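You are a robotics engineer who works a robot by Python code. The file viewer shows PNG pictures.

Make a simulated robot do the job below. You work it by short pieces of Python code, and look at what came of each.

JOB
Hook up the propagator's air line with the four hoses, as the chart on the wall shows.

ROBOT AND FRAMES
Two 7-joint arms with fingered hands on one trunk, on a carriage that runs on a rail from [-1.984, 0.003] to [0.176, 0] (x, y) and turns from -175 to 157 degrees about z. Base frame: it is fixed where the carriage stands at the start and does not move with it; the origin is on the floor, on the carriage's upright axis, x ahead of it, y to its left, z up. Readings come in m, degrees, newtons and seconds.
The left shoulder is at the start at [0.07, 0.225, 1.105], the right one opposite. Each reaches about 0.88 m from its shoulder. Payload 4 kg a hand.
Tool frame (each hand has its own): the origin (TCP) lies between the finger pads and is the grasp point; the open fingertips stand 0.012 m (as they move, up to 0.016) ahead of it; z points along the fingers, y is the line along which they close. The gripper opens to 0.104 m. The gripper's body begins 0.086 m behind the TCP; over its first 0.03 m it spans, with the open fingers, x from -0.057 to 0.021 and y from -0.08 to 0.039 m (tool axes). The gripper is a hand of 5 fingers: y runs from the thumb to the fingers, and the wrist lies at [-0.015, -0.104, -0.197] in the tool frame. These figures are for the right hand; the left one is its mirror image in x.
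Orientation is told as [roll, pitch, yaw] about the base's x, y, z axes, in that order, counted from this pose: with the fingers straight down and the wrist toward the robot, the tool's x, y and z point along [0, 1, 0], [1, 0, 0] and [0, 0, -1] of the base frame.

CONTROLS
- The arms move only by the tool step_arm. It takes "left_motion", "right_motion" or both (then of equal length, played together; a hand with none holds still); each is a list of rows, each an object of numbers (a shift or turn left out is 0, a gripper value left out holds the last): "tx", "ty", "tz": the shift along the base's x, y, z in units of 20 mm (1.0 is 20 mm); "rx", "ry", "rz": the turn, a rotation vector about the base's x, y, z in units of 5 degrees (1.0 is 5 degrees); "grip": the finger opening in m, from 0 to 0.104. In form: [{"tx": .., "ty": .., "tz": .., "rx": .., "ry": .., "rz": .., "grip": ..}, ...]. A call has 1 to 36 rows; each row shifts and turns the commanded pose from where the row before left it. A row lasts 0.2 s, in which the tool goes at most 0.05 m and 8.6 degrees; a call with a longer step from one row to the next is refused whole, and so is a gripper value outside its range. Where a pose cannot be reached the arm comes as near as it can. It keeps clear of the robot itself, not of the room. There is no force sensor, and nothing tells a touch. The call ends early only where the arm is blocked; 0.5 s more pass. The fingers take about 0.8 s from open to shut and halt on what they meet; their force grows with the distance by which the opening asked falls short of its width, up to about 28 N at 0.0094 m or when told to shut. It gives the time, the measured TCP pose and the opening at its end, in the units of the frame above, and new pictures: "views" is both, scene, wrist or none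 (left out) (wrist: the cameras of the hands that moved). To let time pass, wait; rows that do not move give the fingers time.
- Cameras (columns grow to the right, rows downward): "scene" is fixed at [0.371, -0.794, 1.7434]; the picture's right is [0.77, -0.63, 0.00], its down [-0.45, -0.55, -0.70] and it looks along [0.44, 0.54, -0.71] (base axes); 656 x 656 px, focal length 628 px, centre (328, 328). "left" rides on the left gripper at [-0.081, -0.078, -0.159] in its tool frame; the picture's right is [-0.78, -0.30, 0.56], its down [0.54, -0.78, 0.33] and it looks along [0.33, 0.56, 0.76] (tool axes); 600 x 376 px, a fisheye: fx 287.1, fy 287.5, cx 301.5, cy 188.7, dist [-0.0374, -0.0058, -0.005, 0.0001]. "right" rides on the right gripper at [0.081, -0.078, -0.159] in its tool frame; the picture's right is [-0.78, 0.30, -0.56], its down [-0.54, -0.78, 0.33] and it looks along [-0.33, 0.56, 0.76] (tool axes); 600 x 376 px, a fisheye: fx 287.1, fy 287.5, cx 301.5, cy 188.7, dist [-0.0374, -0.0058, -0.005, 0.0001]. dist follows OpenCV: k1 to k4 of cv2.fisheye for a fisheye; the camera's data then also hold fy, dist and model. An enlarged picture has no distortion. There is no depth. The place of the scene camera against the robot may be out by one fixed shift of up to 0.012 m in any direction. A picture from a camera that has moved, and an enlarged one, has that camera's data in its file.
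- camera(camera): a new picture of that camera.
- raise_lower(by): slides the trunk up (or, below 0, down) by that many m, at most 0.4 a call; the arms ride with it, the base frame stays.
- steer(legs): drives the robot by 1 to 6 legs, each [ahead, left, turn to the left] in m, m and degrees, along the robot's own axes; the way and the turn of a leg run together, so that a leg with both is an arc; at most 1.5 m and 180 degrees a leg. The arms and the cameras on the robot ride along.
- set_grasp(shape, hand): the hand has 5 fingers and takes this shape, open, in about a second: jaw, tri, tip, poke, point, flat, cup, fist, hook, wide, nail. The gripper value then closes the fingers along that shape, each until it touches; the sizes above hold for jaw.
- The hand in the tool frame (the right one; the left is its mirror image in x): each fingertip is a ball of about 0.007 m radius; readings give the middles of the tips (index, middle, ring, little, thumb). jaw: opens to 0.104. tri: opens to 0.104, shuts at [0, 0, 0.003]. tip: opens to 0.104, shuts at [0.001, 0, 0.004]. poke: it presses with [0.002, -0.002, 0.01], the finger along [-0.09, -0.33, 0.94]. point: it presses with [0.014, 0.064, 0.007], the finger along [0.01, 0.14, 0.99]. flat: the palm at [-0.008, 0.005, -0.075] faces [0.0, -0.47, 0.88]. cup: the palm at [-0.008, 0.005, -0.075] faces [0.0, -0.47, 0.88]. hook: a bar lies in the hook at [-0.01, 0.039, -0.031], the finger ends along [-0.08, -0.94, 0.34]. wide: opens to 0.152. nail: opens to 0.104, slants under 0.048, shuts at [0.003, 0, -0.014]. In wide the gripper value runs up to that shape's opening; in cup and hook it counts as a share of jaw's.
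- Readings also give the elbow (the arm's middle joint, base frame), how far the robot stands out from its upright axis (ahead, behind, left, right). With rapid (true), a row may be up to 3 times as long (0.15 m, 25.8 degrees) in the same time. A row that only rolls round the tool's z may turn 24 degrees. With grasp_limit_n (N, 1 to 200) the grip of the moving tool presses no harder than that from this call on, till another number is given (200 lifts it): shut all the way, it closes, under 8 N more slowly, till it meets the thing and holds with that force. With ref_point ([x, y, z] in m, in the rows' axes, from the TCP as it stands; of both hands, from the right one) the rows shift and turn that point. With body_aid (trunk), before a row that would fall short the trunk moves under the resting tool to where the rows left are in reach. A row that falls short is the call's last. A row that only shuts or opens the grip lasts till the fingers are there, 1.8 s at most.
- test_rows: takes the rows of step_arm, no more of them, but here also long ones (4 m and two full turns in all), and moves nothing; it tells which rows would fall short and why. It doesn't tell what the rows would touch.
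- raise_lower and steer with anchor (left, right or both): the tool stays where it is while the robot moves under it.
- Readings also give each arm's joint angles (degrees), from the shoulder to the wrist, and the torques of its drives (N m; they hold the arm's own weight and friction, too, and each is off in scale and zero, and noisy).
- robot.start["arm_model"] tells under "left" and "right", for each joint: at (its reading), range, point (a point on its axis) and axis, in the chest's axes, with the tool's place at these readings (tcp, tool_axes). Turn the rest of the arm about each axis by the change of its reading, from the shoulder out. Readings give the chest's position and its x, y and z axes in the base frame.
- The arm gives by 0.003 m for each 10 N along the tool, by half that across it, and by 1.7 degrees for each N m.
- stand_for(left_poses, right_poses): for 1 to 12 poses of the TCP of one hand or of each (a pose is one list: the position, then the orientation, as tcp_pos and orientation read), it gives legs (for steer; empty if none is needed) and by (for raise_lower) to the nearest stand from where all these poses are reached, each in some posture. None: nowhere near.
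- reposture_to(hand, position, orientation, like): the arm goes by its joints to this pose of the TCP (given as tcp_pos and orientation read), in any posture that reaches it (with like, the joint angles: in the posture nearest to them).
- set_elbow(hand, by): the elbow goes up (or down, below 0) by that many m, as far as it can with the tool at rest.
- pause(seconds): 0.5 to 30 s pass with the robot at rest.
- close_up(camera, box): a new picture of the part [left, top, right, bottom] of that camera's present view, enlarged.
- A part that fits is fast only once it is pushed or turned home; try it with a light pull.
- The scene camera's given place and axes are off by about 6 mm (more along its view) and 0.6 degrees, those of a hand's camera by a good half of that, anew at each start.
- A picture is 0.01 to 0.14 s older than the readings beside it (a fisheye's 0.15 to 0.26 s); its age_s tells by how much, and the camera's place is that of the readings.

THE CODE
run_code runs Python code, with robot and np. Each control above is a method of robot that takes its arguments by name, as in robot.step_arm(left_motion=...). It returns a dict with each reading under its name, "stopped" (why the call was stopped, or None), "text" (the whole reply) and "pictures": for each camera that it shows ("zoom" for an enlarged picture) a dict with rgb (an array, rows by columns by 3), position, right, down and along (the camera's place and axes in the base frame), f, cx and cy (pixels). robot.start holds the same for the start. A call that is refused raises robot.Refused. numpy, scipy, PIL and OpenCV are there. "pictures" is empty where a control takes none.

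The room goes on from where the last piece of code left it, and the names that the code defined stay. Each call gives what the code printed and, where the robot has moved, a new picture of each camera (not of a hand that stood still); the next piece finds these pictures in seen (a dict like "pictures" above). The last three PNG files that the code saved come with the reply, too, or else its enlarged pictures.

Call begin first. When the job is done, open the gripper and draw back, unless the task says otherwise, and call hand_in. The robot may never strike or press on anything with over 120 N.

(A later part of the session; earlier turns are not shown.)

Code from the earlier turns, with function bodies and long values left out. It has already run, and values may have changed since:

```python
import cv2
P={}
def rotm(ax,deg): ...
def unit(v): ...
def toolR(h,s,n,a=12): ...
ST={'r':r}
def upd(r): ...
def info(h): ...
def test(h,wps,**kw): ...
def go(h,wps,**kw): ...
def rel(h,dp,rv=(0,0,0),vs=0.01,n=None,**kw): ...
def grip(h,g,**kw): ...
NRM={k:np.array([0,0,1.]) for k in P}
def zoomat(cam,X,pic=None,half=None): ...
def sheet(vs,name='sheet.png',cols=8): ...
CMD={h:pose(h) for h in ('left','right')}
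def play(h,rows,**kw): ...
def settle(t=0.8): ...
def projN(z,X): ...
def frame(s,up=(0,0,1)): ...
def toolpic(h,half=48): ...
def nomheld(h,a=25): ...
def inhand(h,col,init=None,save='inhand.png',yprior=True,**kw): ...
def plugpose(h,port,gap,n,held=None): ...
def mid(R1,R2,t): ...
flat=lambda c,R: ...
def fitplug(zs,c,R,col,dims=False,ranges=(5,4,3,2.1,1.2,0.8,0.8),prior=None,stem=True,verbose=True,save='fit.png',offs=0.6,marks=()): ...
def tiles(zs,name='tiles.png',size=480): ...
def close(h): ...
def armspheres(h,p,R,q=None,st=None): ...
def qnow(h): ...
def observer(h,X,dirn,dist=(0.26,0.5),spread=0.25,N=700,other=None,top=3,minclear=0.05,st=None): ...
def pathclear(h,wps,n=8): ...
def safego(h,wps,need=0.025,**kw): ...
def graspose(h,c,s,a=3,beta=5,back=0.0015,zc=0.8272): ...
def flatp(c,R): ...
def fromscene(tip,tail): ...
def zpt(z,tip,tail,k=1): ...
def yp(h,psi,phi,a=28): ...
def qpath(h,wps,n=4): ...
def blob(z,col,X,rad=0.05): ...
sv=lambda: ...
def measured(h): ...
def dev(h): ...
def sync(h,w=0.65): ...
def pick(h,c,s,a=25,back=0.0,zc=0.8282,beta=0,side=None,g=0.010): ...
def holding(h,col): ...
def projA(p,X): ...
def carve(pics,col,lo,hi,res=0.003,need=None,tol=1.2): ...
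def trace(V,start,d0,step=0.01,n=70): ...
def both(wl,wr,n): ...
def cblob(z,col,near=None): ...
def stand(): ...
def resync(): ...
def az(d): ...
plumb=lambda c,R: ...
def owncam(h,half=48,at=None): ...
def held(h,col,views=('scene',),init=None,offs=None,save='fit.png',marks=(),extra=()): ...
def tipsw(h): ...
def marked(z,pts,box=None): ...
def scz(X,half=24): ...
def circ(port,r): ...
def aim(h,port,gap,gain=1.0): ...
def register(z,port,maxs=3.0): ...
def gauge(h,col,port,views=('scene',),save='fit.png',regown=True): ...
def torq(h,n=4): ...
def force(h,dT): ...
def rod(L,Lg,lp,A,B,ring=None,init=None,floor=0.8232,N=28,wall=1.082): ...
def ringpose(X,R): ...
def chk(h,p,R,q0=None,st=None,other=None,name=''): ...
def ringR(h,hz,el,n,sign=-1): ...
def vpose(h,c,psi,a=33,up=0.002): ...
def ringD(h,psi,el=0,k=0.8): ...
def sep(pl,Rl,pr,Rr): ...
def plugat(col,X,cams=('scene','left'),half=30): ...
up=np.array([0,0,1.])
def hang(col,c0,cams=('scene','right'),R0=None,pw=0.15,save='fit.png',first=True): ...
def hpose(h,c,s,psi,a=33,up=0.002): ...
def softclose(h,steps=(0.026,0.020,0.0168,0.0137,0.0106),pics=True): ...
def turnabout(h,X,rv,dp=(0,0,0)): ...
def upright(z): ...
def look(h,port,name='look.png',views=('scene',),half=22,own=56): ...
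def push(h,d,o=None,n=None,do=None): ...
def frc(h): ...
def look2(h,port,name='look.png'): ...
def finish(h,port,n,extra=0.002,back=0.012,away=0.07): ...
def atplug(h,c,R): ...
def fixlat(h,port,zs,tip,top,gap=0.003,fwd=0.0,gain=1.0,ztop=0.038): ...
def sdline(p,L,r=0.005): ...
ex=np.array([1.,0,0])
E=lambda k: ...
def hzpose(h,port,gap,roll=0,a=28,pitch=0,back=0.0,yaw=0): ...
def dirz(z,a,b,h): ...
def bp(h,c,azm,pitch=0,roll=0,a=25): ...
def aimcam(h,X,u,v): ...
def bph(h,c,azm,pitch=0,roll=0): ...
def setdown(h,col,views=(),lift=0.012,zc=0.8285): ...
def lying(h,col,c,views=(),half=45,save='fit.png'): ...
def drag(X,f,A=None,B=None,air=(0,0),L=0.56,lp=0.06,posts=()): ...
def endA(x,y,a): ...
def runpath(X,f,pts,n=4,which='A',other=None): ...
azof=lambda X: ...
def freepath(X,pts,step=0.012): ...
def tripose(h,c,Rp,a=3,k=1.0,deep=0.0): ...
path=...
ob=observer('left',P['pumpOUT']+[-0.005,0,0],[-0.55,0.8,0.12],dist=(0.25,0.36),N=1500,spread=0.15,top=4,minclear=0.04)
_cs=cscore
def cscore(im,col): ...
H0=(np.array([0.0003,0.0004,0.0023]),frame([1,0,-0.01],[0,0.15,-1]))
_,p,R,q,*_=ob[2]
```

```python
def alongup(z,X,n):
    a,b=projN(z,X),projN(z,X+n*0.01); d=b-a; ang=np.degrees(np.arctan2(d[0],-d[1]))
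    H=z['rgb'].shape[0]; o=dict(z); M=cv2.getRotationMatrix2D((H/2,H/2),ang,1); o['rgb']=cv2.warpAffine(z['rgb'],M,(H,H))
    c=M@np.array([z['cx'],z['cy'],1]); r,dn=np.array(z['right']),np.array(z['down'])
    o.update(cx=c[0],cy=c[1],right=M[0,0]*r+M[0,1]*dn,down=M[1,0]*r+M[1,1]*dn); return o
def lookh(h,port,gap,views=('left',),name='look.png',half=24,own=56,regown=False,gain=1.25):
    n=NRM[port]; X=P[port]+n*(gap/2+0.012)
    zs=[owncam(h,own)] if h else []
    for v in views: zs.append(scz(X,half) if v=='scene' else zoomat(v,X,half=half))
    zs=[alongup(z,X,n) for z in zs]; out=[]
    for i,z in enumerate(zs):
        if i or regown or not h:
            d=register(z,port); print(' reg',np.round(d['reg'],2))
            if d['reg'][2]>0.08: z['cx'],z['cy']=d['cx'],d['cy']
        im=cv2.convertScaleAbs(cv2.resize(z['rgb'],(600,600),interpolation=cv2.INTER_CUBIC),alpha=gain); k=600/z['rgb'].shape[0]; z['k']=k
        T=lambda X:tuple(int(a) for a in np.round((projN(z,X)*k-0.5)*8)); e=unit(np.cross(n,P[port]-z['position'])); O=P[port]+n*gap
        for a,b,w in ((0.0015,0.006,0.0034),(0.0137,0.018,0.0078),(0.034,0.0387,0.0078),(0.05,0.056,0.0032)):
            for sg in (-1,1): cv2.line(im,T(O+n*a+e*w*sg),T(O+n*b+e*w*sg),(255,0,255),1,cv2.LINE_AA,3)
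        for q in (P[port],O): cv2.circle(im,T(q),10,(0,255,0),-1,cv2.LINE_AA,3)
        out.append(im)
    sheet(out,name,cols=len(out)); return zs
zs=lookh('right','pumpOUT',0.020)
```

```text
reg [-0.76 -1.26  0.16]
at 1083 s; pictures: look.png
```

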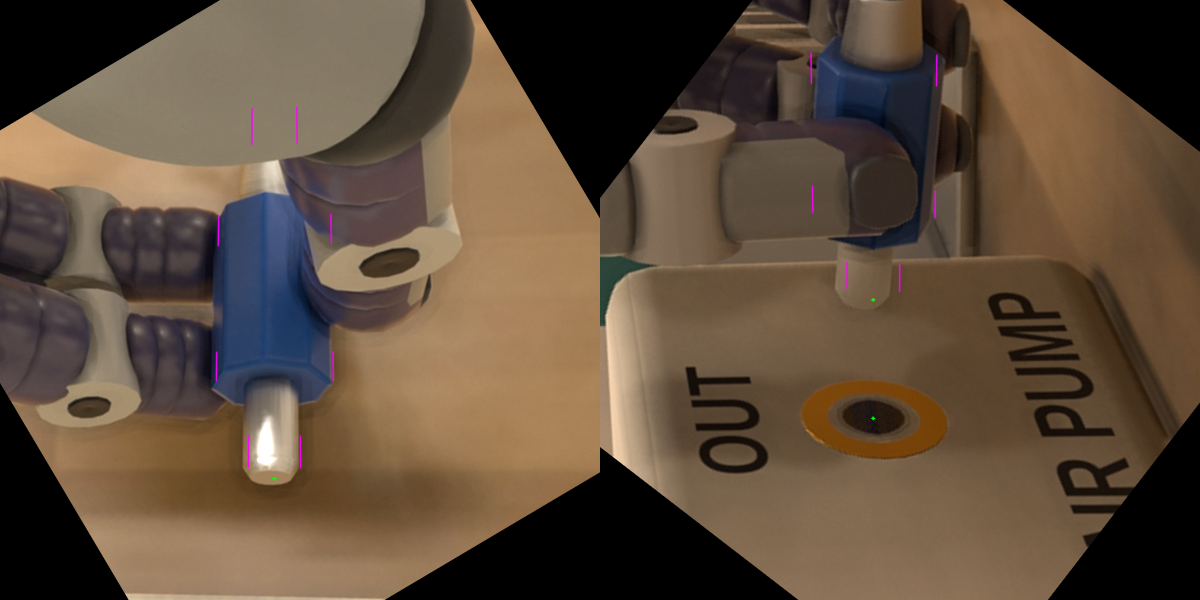

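```python
pt,Rt=fixlat('right','pumpOUT',zs,(-4,-10),(-4,6),gap=0.020,fwd=0.018,gain=1.0)
t=test('right',[(pt,Rt)]); assert 'every row is in reach' in t, t['text'][:400]
go('right',[(pt,Rt)],vs=0.004,vr=1); settle(0.7); dev('right')
zs=lookh('right','pumpOUT',0.002)
```

```text
px/mm [7.7 7.7] tip [ 0.  -0.5  1.2] top [ 0.  -0.6 -0.9] lean 3.2
right dev [-1.5  0.7  0.6] [-0.18 -0.15 -0.05]
 reg [-0.76 -1.26  0.14]
at 1089 s; pictures: scene, right, look.png
```

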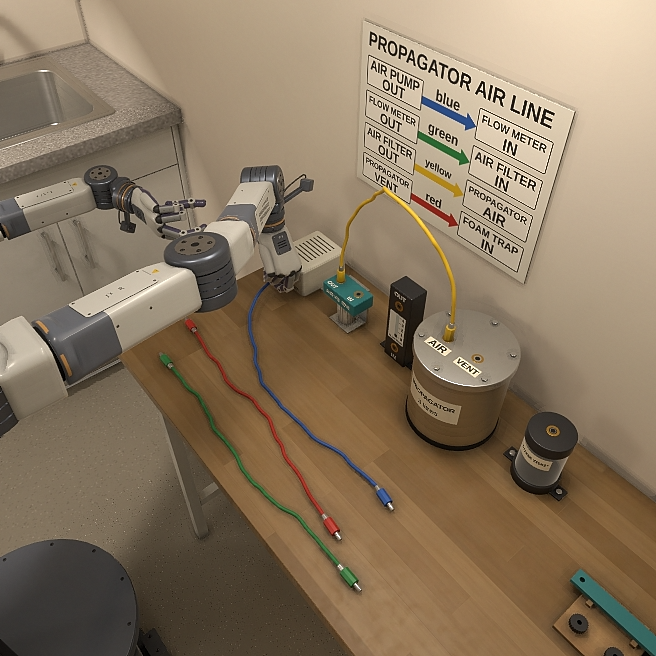

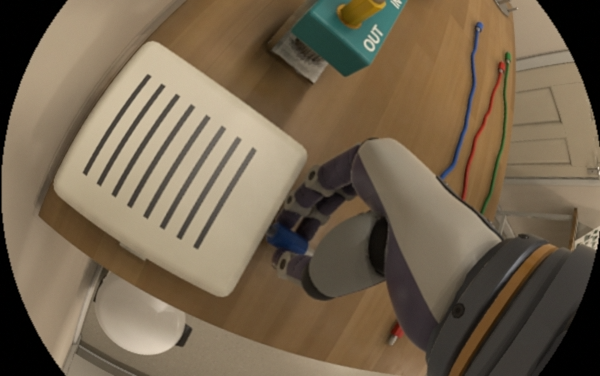

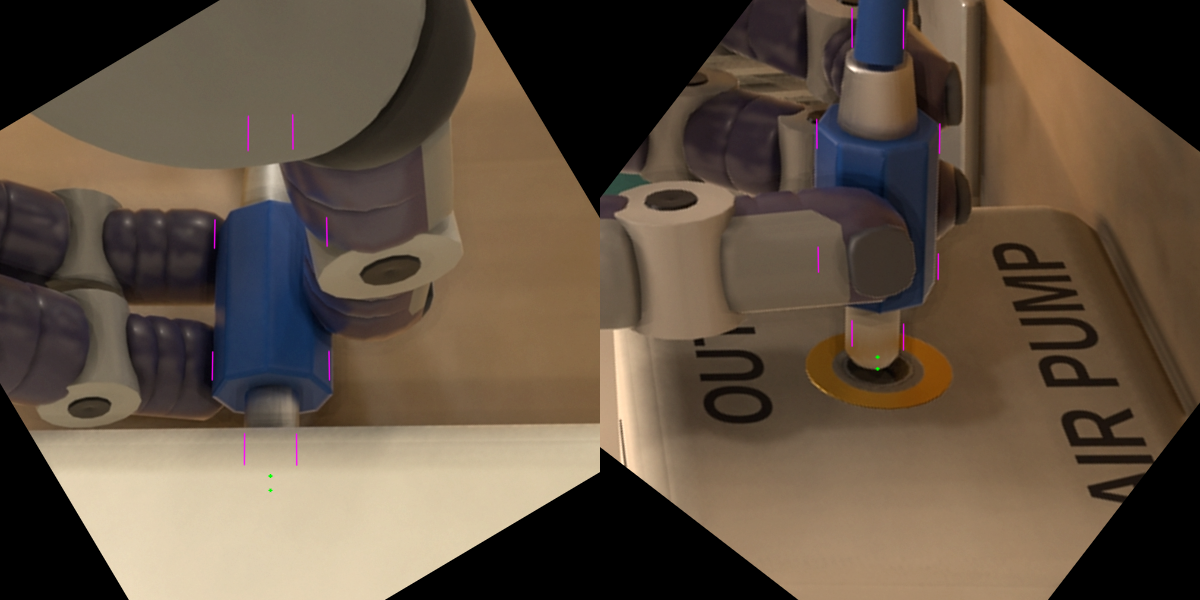

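```python
rel('right',[0.0005,-0.0004,-0.0008],n=2); T0=torq('right',2)
push('right',[0.005,0,0]); settle(0.5); F,_=force('right',np.array(ST['r']['right_joint torques'])-T0); print(F); zs=lookh('right','pumpOUT',-0.004,name='look0.png')
push('right',[0.005,0,0]); settle(0.5); F,_=force('right',np.array(ST['r']['right_joint torques'])-T0); print(F); dev('right'); zs=lookh('right','pumpOUT',-0.008)
```

```text
[2.1807 0.2938 0.348 ]
 reg [-0.68 -1.19  0.14]
[3.6412 0.5876 0.3999]
right dev [-2.4 -0.4  1.3] [-0.15 -0.2  -0.07]
 reg [-1.12 -1.41  0.1 ]
at 1097 s; pictures: scene, right, look0.png, look.png
```

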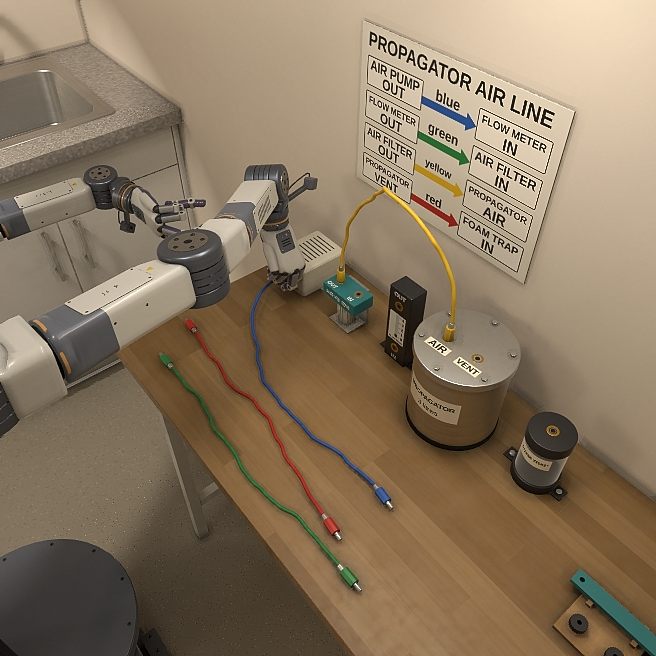

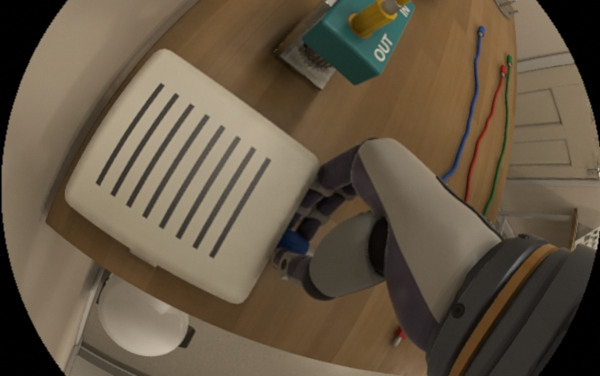

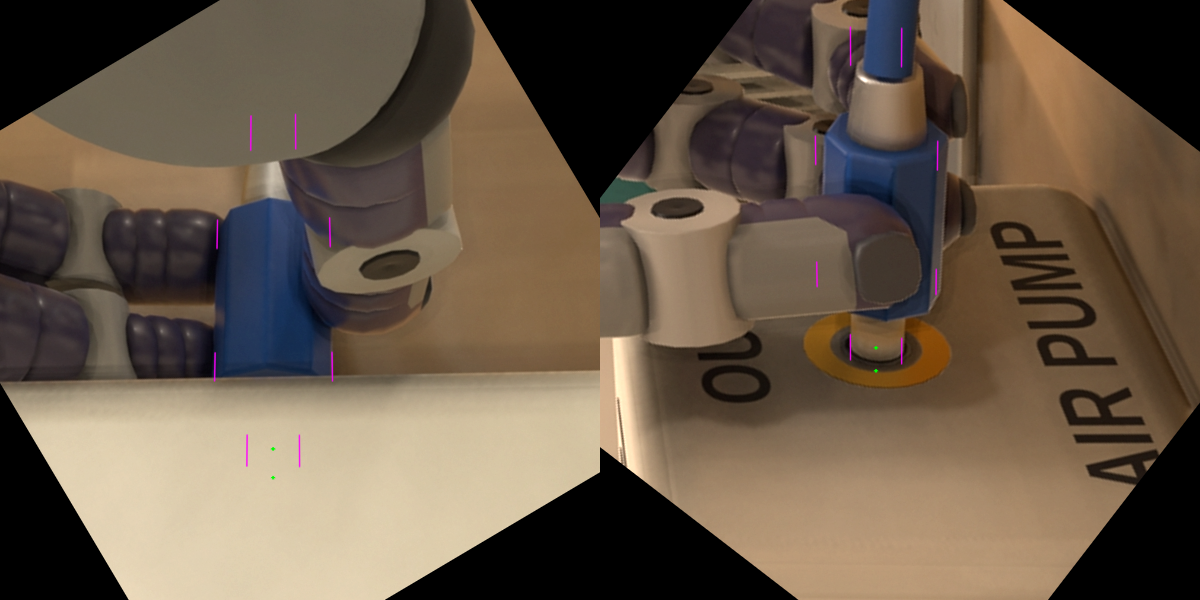

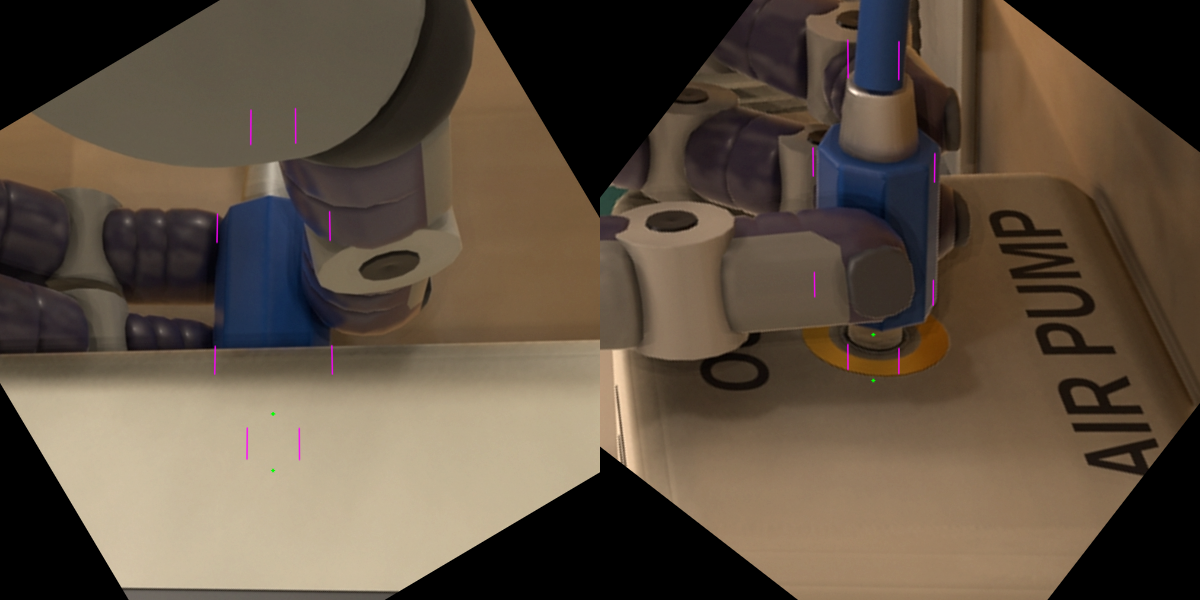

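```python
push('right',[0.0035,0,0.0003]); settle(0.5); F,_=force('right',np.array(ST['r']['right_joint torques'])-T0); print(F)
zs=lookh(None,'pumpOUT',-0.009,name='look0.png')
push('right',[-0.0015,0,0]); play('right',[{'grip':0.015},{},{},{'grip':0.019},{},{},{'grip':0.026},{},{}]); settle(0.8)
zs=lookh('right','pumpOUT',-0.009)
```

```text
[8.6191 1.238  0.5657]
 reg [-0.02 -0.53  0.1 ]
 reg [-0.02 -0.38  0.08]
at 1102 s; pictures: scene, right, look0.png, look.png
```

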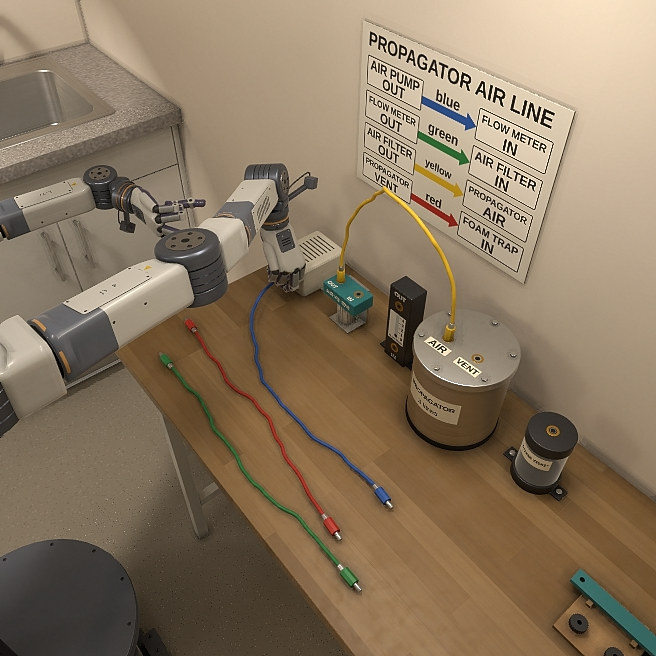

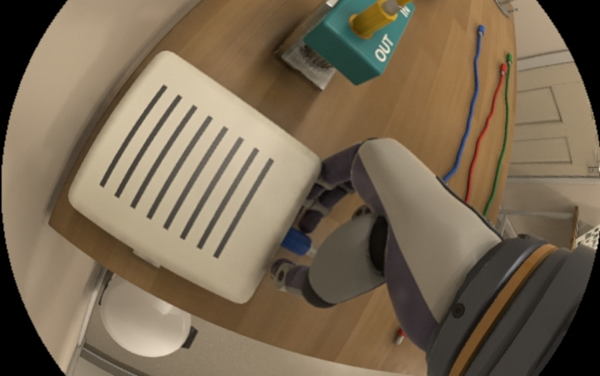

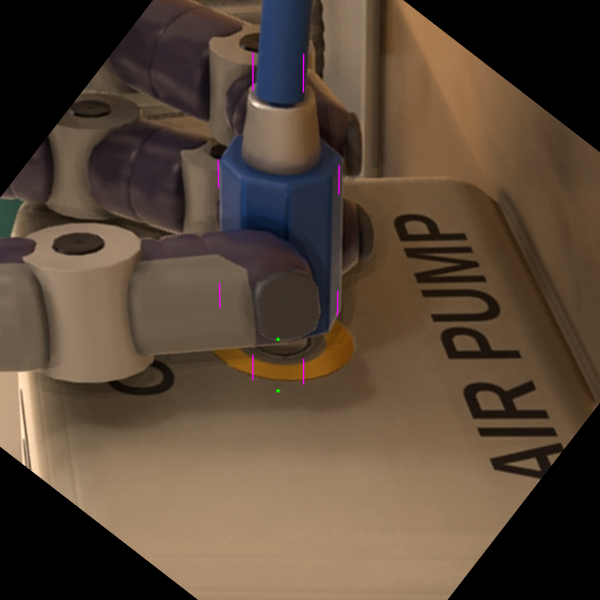

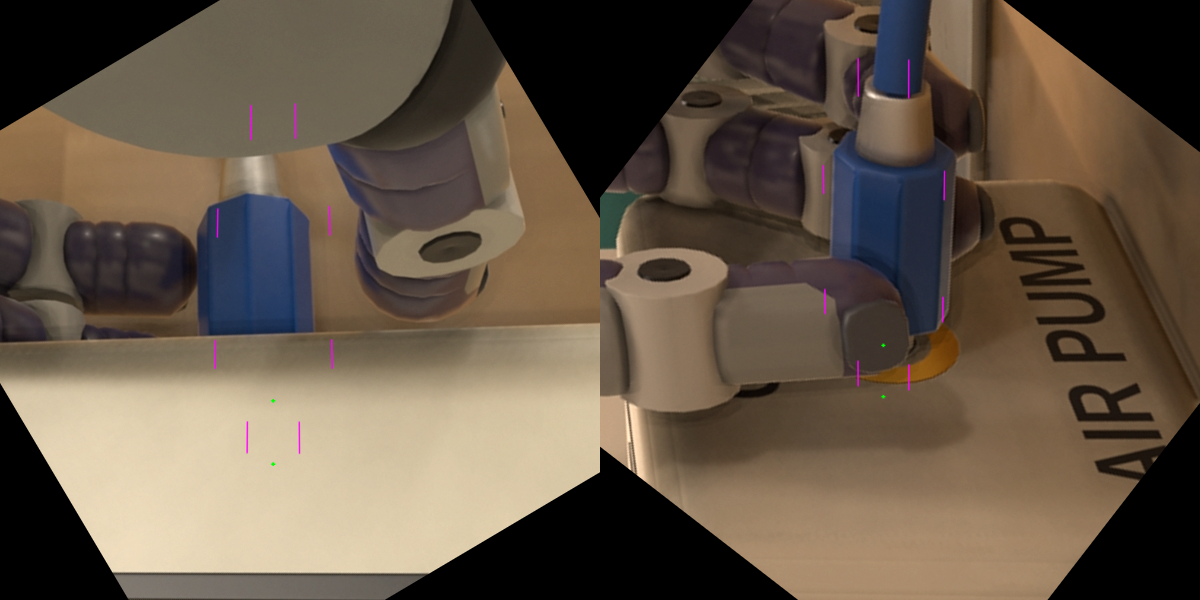

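```python
rel('right',[-0.0165,-0.0005,0.0],vs=0.004); settle(0.4)
softclose('right',(0.019,0.0145,0.011,0.007,0.0035),pics=False); print(ST['r']['right_fingertips']); T0=torq('right',2)
zs=lookh('right','pumpOUT',-0.009,name='look0.png')
push('right',[0.005,0,0.0003],n=3); settle(0.5); F,_=force('right',np.array(ST['r']['right_joint torques'])-T0); print(F); dev('right')
zs=lookh('right','pumpOUT',-0.0105)
```

```text
Traceback (most recent call last):
  File "code173", line 2, in <module>
    rel('right',[-0.0165,-0.0005,0.0],vs=0.004); settle(0.4)
                                                 ~~~~~~^^^^^
  File "code15", line 28, in settle
    def settle(t=0.8): return upd(robot.pause(seconds=t))
                                  ~~~~~~~~~~~^^^^^^^^^^^
Refused: 0.4 is not a number from 0.5 to 30
at 1104 s; pictures: scene, right
```

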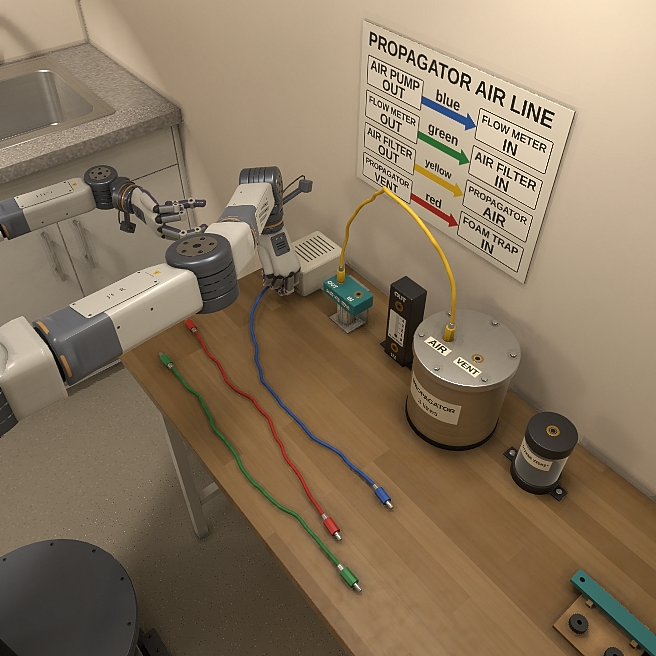

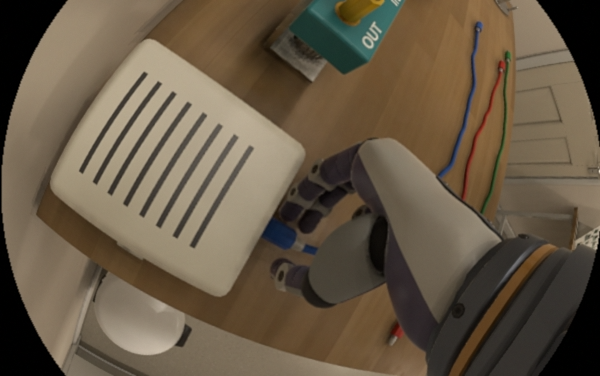

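```python
softclose('right',(0.019,0.0145,0.011,0.007),pics=False); print(ST['r']['right_fingertips']); T0=torq('right',2)
zs=lookh('right','pumpOUT',-0.009,name='look0.png')
push('right',[0.005,0,0.0003],n=3); settle(0.5); F,_=force('right',np.array(ST['r']['right_joint torques'])-T0); print(F); dev('right')
zs=lookh('right','pumpOUT',-0.0105)
```

```text
0.019 0.017 [0.008, 0.0165, 0.0045] [-0.0002, -0.0171, 0.003]
0.0145 0.0157 [0.008, 0.0153, 0.0028] [0.0008, -0.0146, 0.0031]
0.011 0.0109 [0.0086, 0.0124, 0.0037] [0.0003, -0.0125, 0.0031]
0.007 0.0069 [0.0088, 0.0118, 0.0047] [-0.0006, -0.0123, 0.0032]
[[0.0088, 0.0118, 0.0047], [-0.0081, 0.0086, 0.0036], [-0.025, -0.0061, -0.0602], [-0.036, -0.0078, -0.066], [-0.0006, -0.0123, 0.0032]]
 reg [-0.09 -1.4   0.12]
[ 2.7046  0.691  -0.0853]
right dev [-2.8 -0.5  0.5] [-0.19 -0.07 -0.06]
 reg [-0.09 -1.33  0.12]
at 1115 s; pictures: scene, right, look0.png, look.png
```

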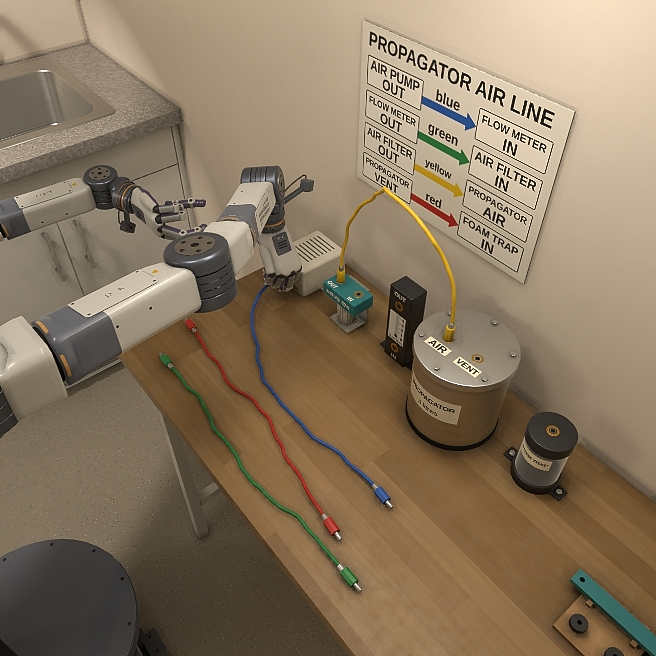

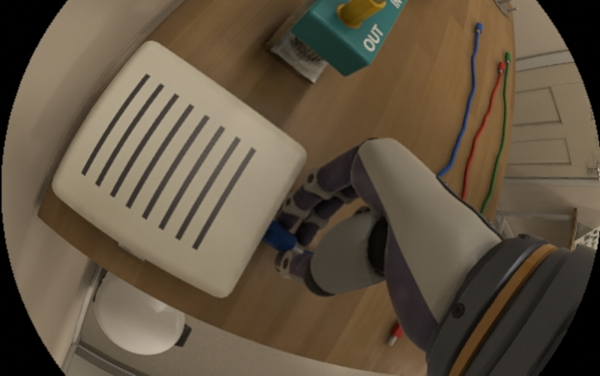

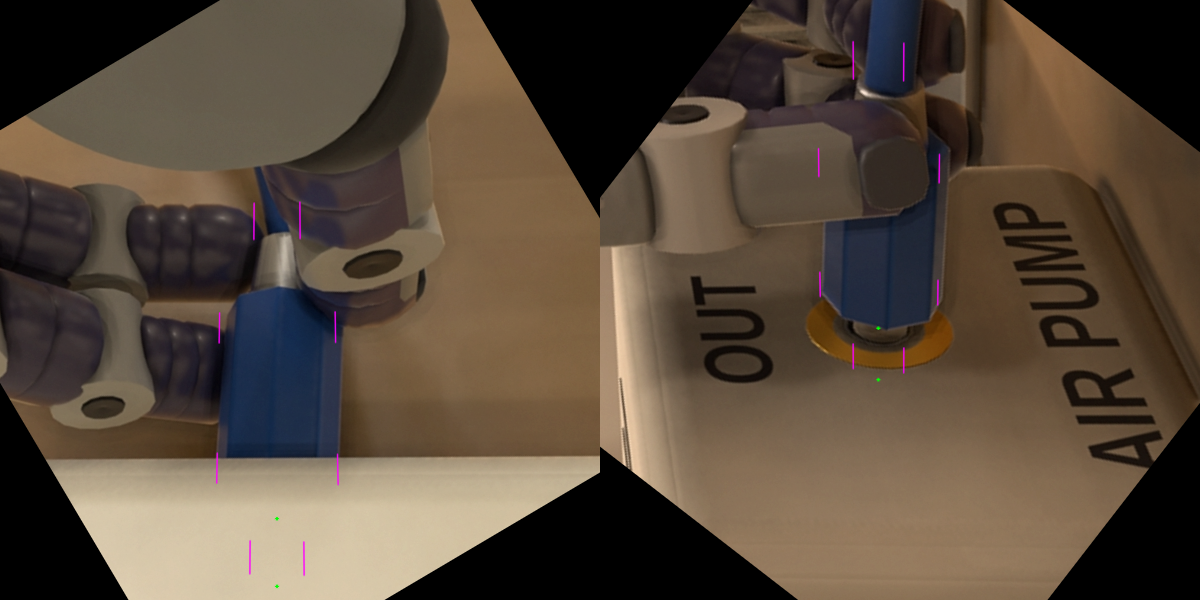

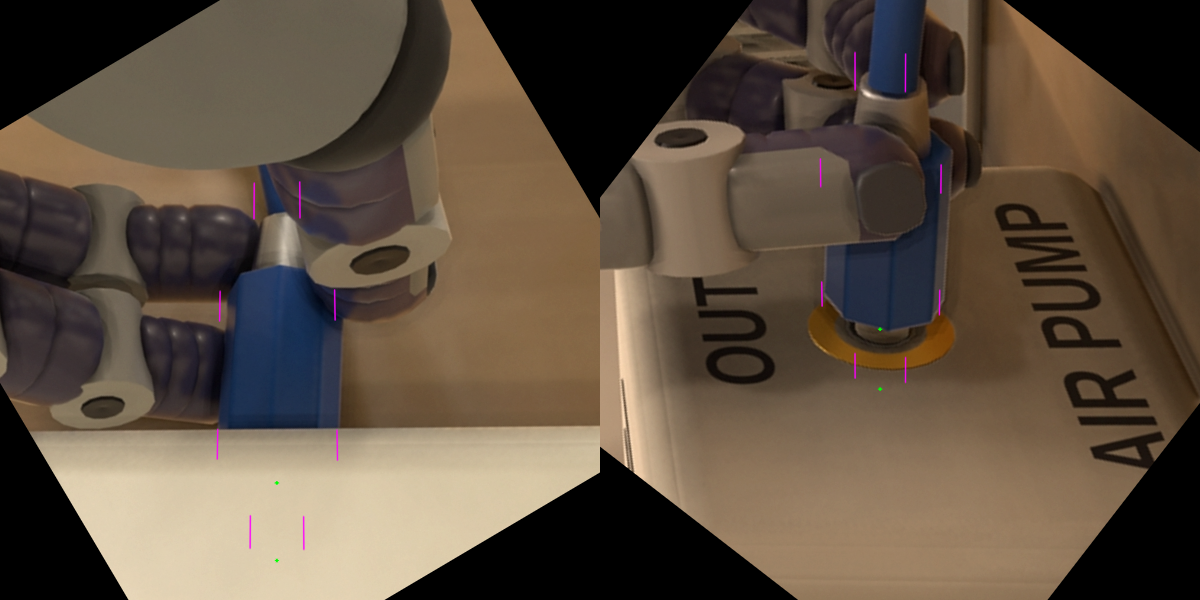

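```python
push('right',[-0.003,0,0]); play('right',[{'grip':0.012},{},{'grip':0.018},{},{},{'grip':0.028},{},{}]); settle(0.5)
p,R=CMD['right']; go('right',[(p-R[:,2]*0.035+[-0.012,0,0],R)],vs=0.008)
upd(robot.set_grasp(shape='tip',hand='right')); grip('right',0.026)
def ferpose(h,port,n,a=25,gapbody=0.005,off=(0,0,0),deep=0.0008):
    s=-NRM[port]; R=toolR(h,s,n,a); nn=unit(np.array(n,float)-s*(np.array(n,float)@s)); pin=np.array([0.0005*(1 if h=='right' else -1),0,0.0035])
    return P[port]-s*(gapbody+0.025+0.006)+np.array(off)+nn*deep-R@pin,R,nn
pf,Rf,nn=ferpose('right','pumpOUT',rotm(ex,18)@-up,a=22,off=(0,-0.0008,-0.0008))
assert safego('right',[(pf-nn*0.025,Rf)],vs=0.008,vr=4,need=0.0); settle(0.6); sync('right')
go('right',[(pf,Rf)],vs=0.005); settle(0.6); dev('right')
zs=lookh('right','pumpOUT',-0.009,regown=True)
```

```text
path ((0.023, 'tcp', 'pump'), 0.063, 0.0) reach
right sync [-1.4  0.4  0. ] [-0.15 -0.15 -0.19]
right dev [-0.5 -0.3  0. ] [-0.17 -0.13 -0.23]
 reg [-0.19  0.84  0.11]
 reg [-0.16 -1.47  0.13]
at 1128 s; pictures: scene, right, look.png
```

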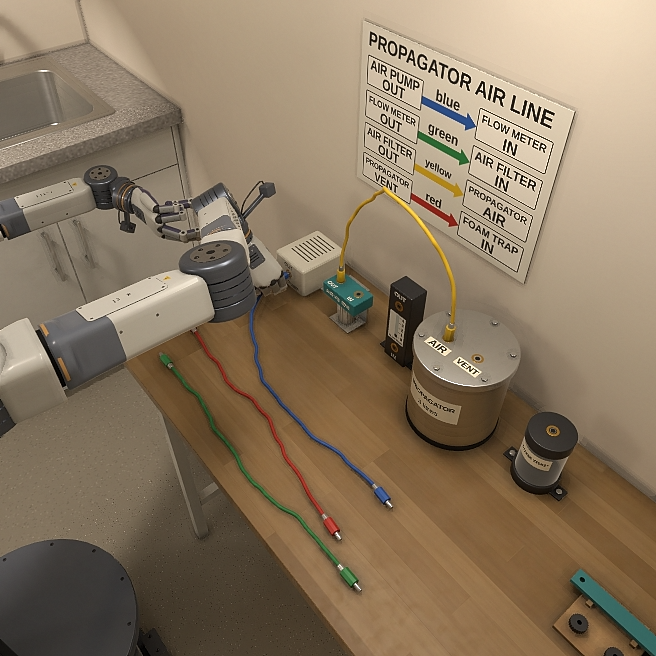

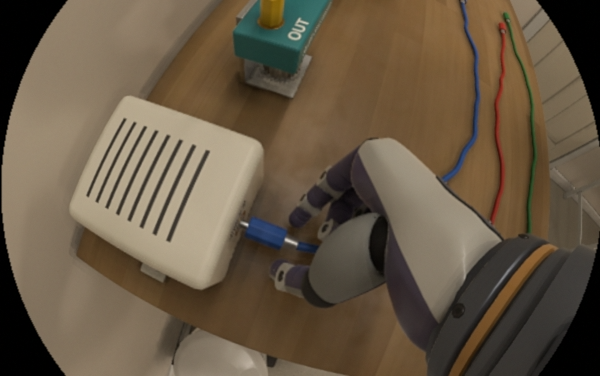

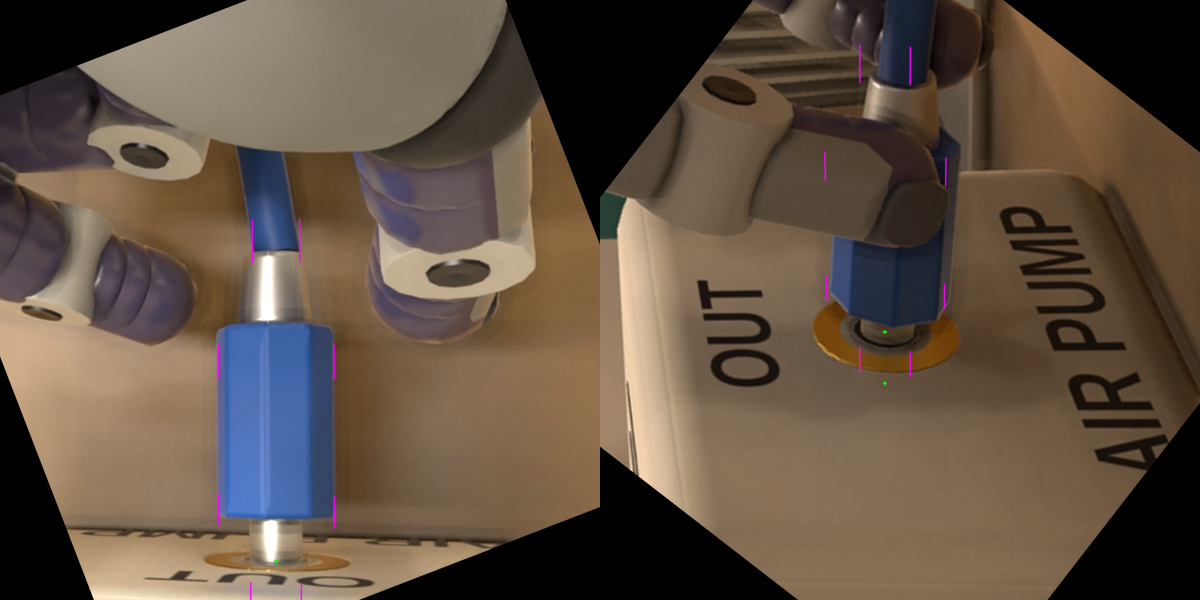

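```python
def Fnow(h):
    F,_=force(h,np.array(ST['r'][h+'_joint torques'])-T0); print('F',np.round(F,1)); return F
rel('right',[-0.002,-0.0003,-0.0003],n=2)
softclose('right',(0.0165,0.013,0.0095,0.006,0.003),pics=False); T0=torq('right',2)
zs=lookh('right','pumpOUT',-0.009,regown=True,name='look0.png')
push('right',[0.006,0,0.001],n=4); settle(0.5); Fnow('right'); dev('right')
zs=lookh('right','pumpOUT',-0.0105,regown=True)
```

```text
0.0165 0.0088 [0.0009, 0.0103, 0.004] [-0.0006, -0.012, 0.003]
0.013 0.0134 [0.0017, 0.0126, 0.0044] [0.0003, -0.0139, 0.0031]
0.0095 0.0087 [0.0012, 0.0096, 0.0037] [-0.0002, -0.0094, 0.0021]
0.006 0.0064 [0.0005, 0.011, 0.0036] [-0.0011, -0.0099, 0.0028]
0.003 0.0042 [0.0008, 0.0101, 0.0042] [0.0, -0.0093, 0.002]
 reg [-0.27  1.31  0.11]
 reg [-0.16 -1.55  0.13]
F [ 6.6 -0.1  1.1]
right dev [-3.7  0.8 -0.2] [-0.09  0.09 -0.17]
 reg [ 1.81 -1.49  0.05]
 reg [ 0.28 -2.71  0.13]
at 1142 s; pictures: scene, right, look0.png, look.png
```

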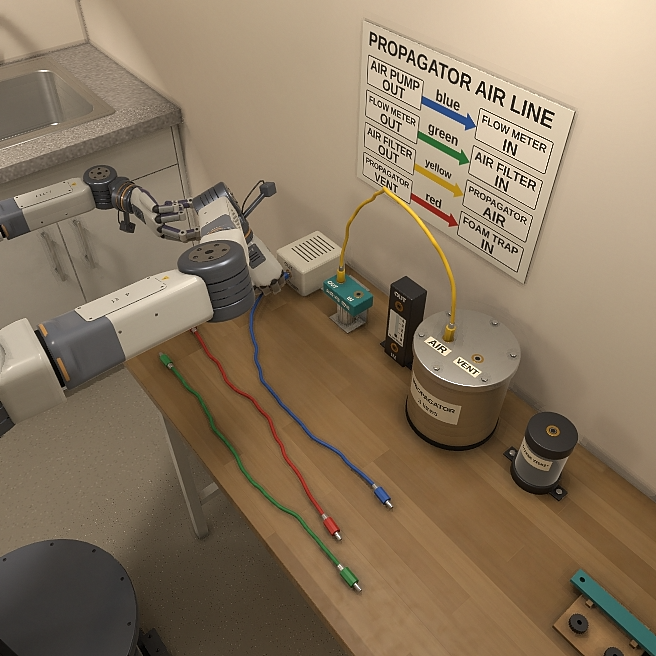

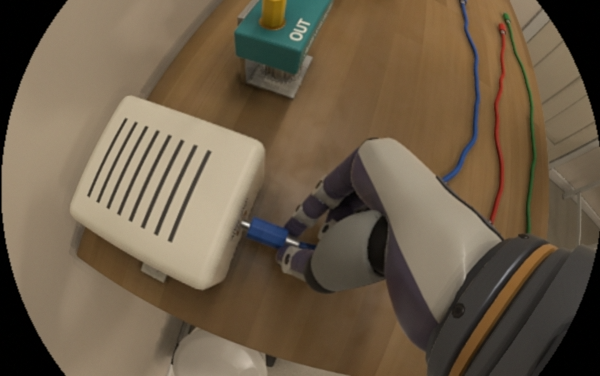

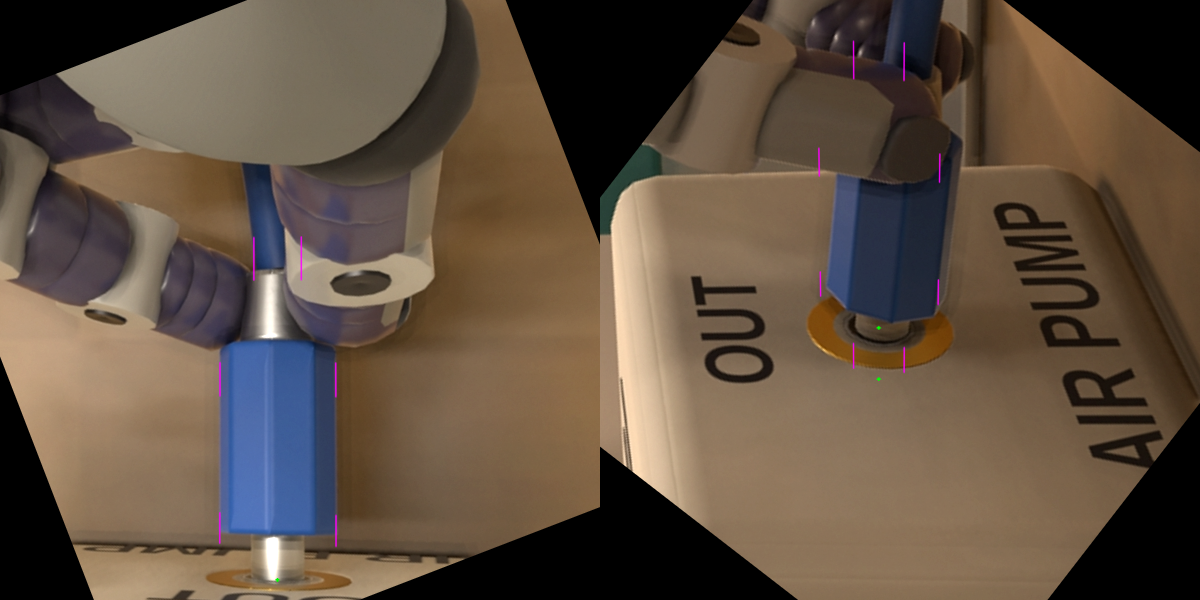

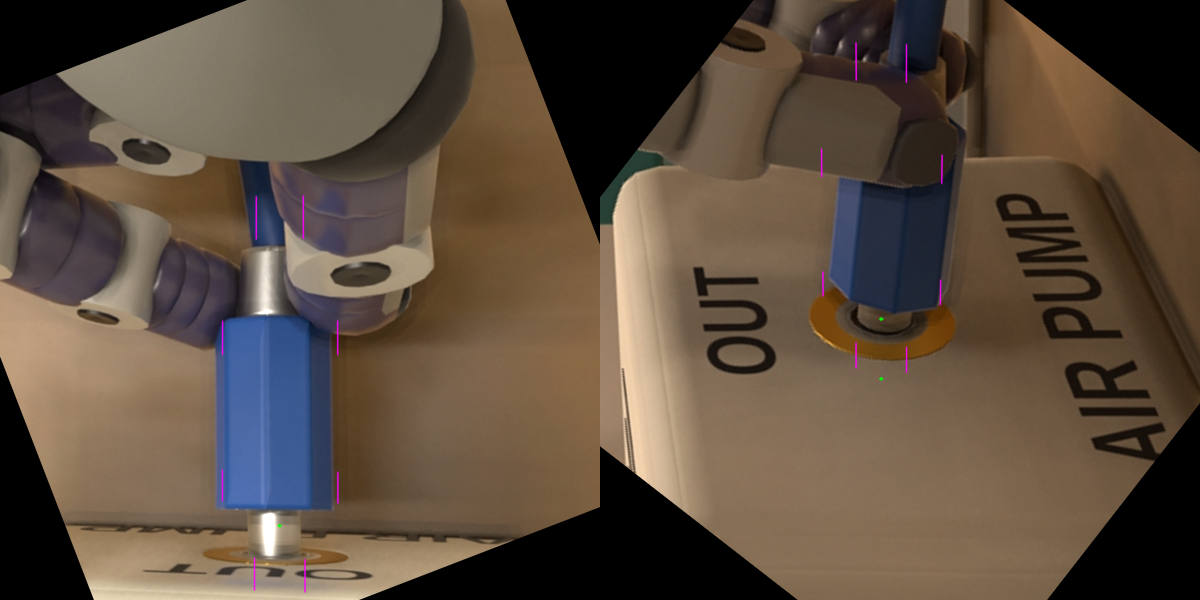

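```python
push('right',[-0.001,0.0003,0.0028],n=3); settle(0.6); Fnow('right'); dev('right')
zs=lookh('right','pumpOUT',-0.0105,regown=True)
```

```text
F [5.5 0.1 2. ]
right dev [-2.7 -0.5 -2. ] [-0.15  0.13 -0.22]
 reg [ 3.   -1.88  0.05]
 reg [ 0.35 -2.64  0.14]
at 1144 s; pictures: scene, look.png
```

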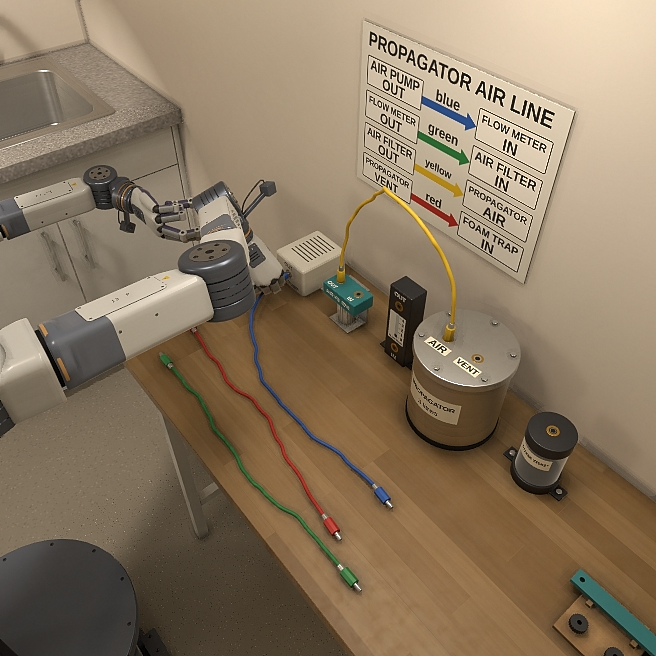

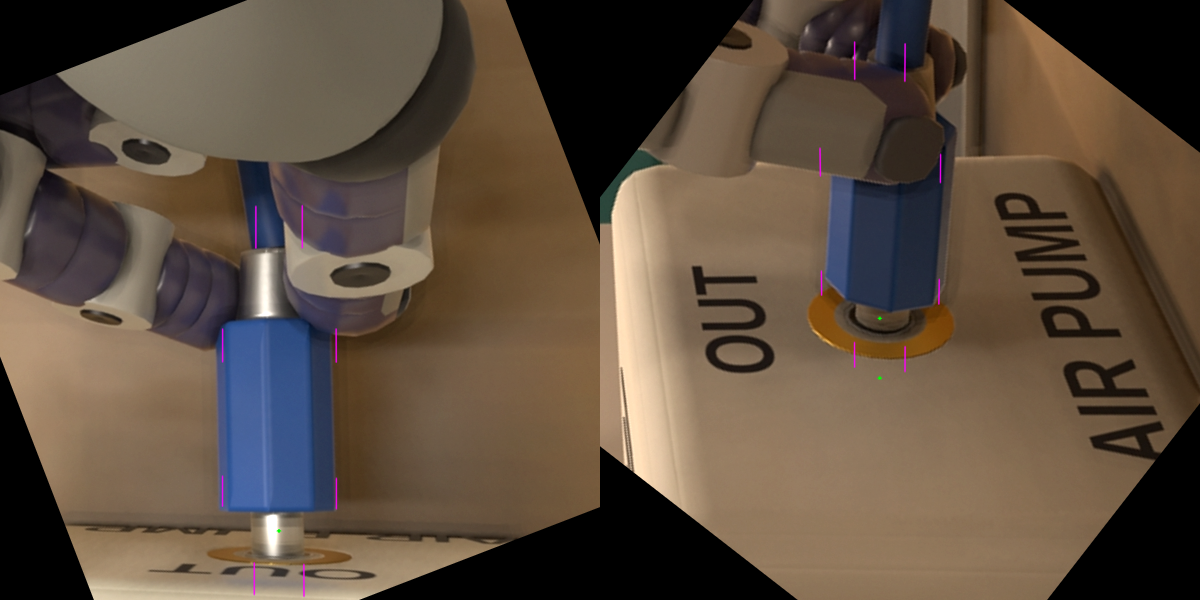

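```python
push('right',[0.0,0.0006,0.0015],n=2); push('right',[0.0045,0,0],n=3); settle(0.6); Fnow('right'); dev('right')
zs=lookh('right','pumpOUT',-0.0105,regown=False)
```

```text
F [10.1  1.3  2. ]
right dev [-4.2 -0.6 -1.2] [-0.26  0.29 -0.3 ]
 reg [ 0.35 -2.64  0.12]
at 1146 s; pictures: scene, look.png
```

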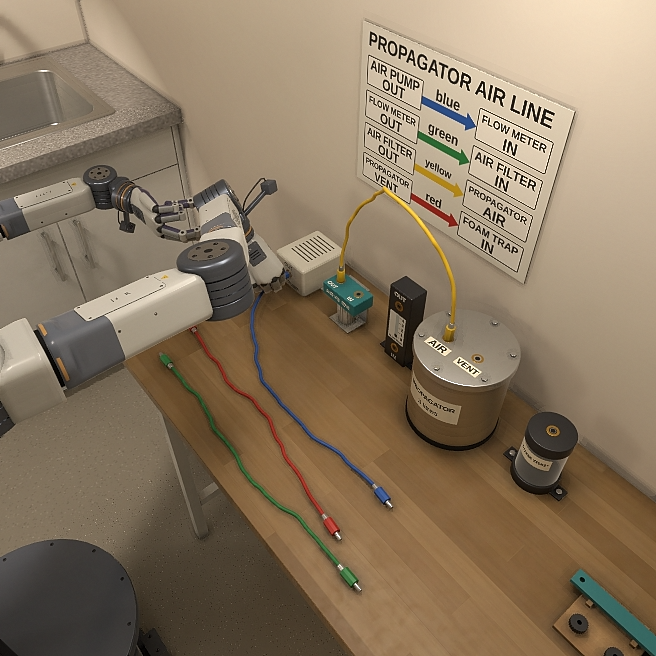

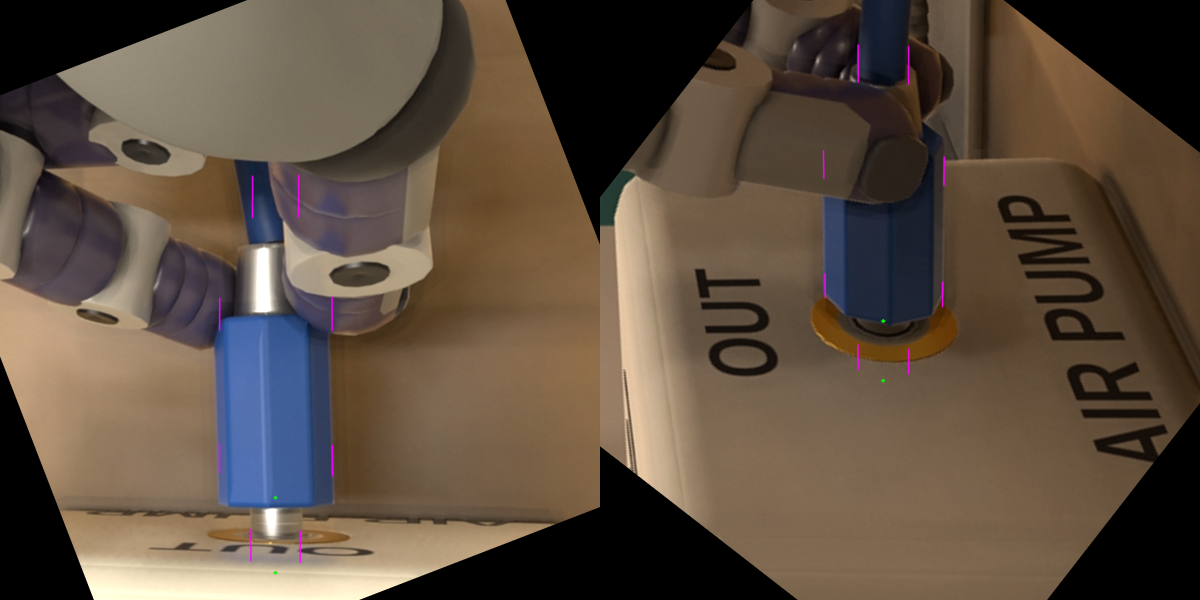

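```python
push('right',[0.0035,0.0003,0],n=3); settle(0.6); Fnow('right'); dev('right')
zs=lookh('right','pumpOUT',-0.0135,regown=False)
```

```text
F [7.2 0.3 1. ]
right dev [-3.   0.1 -1.4] [-0.12  0.39  0.07]
 reg [ 0.35 -2.71  0.12]
at 1147 s; pictures: scene, right, look.png
```

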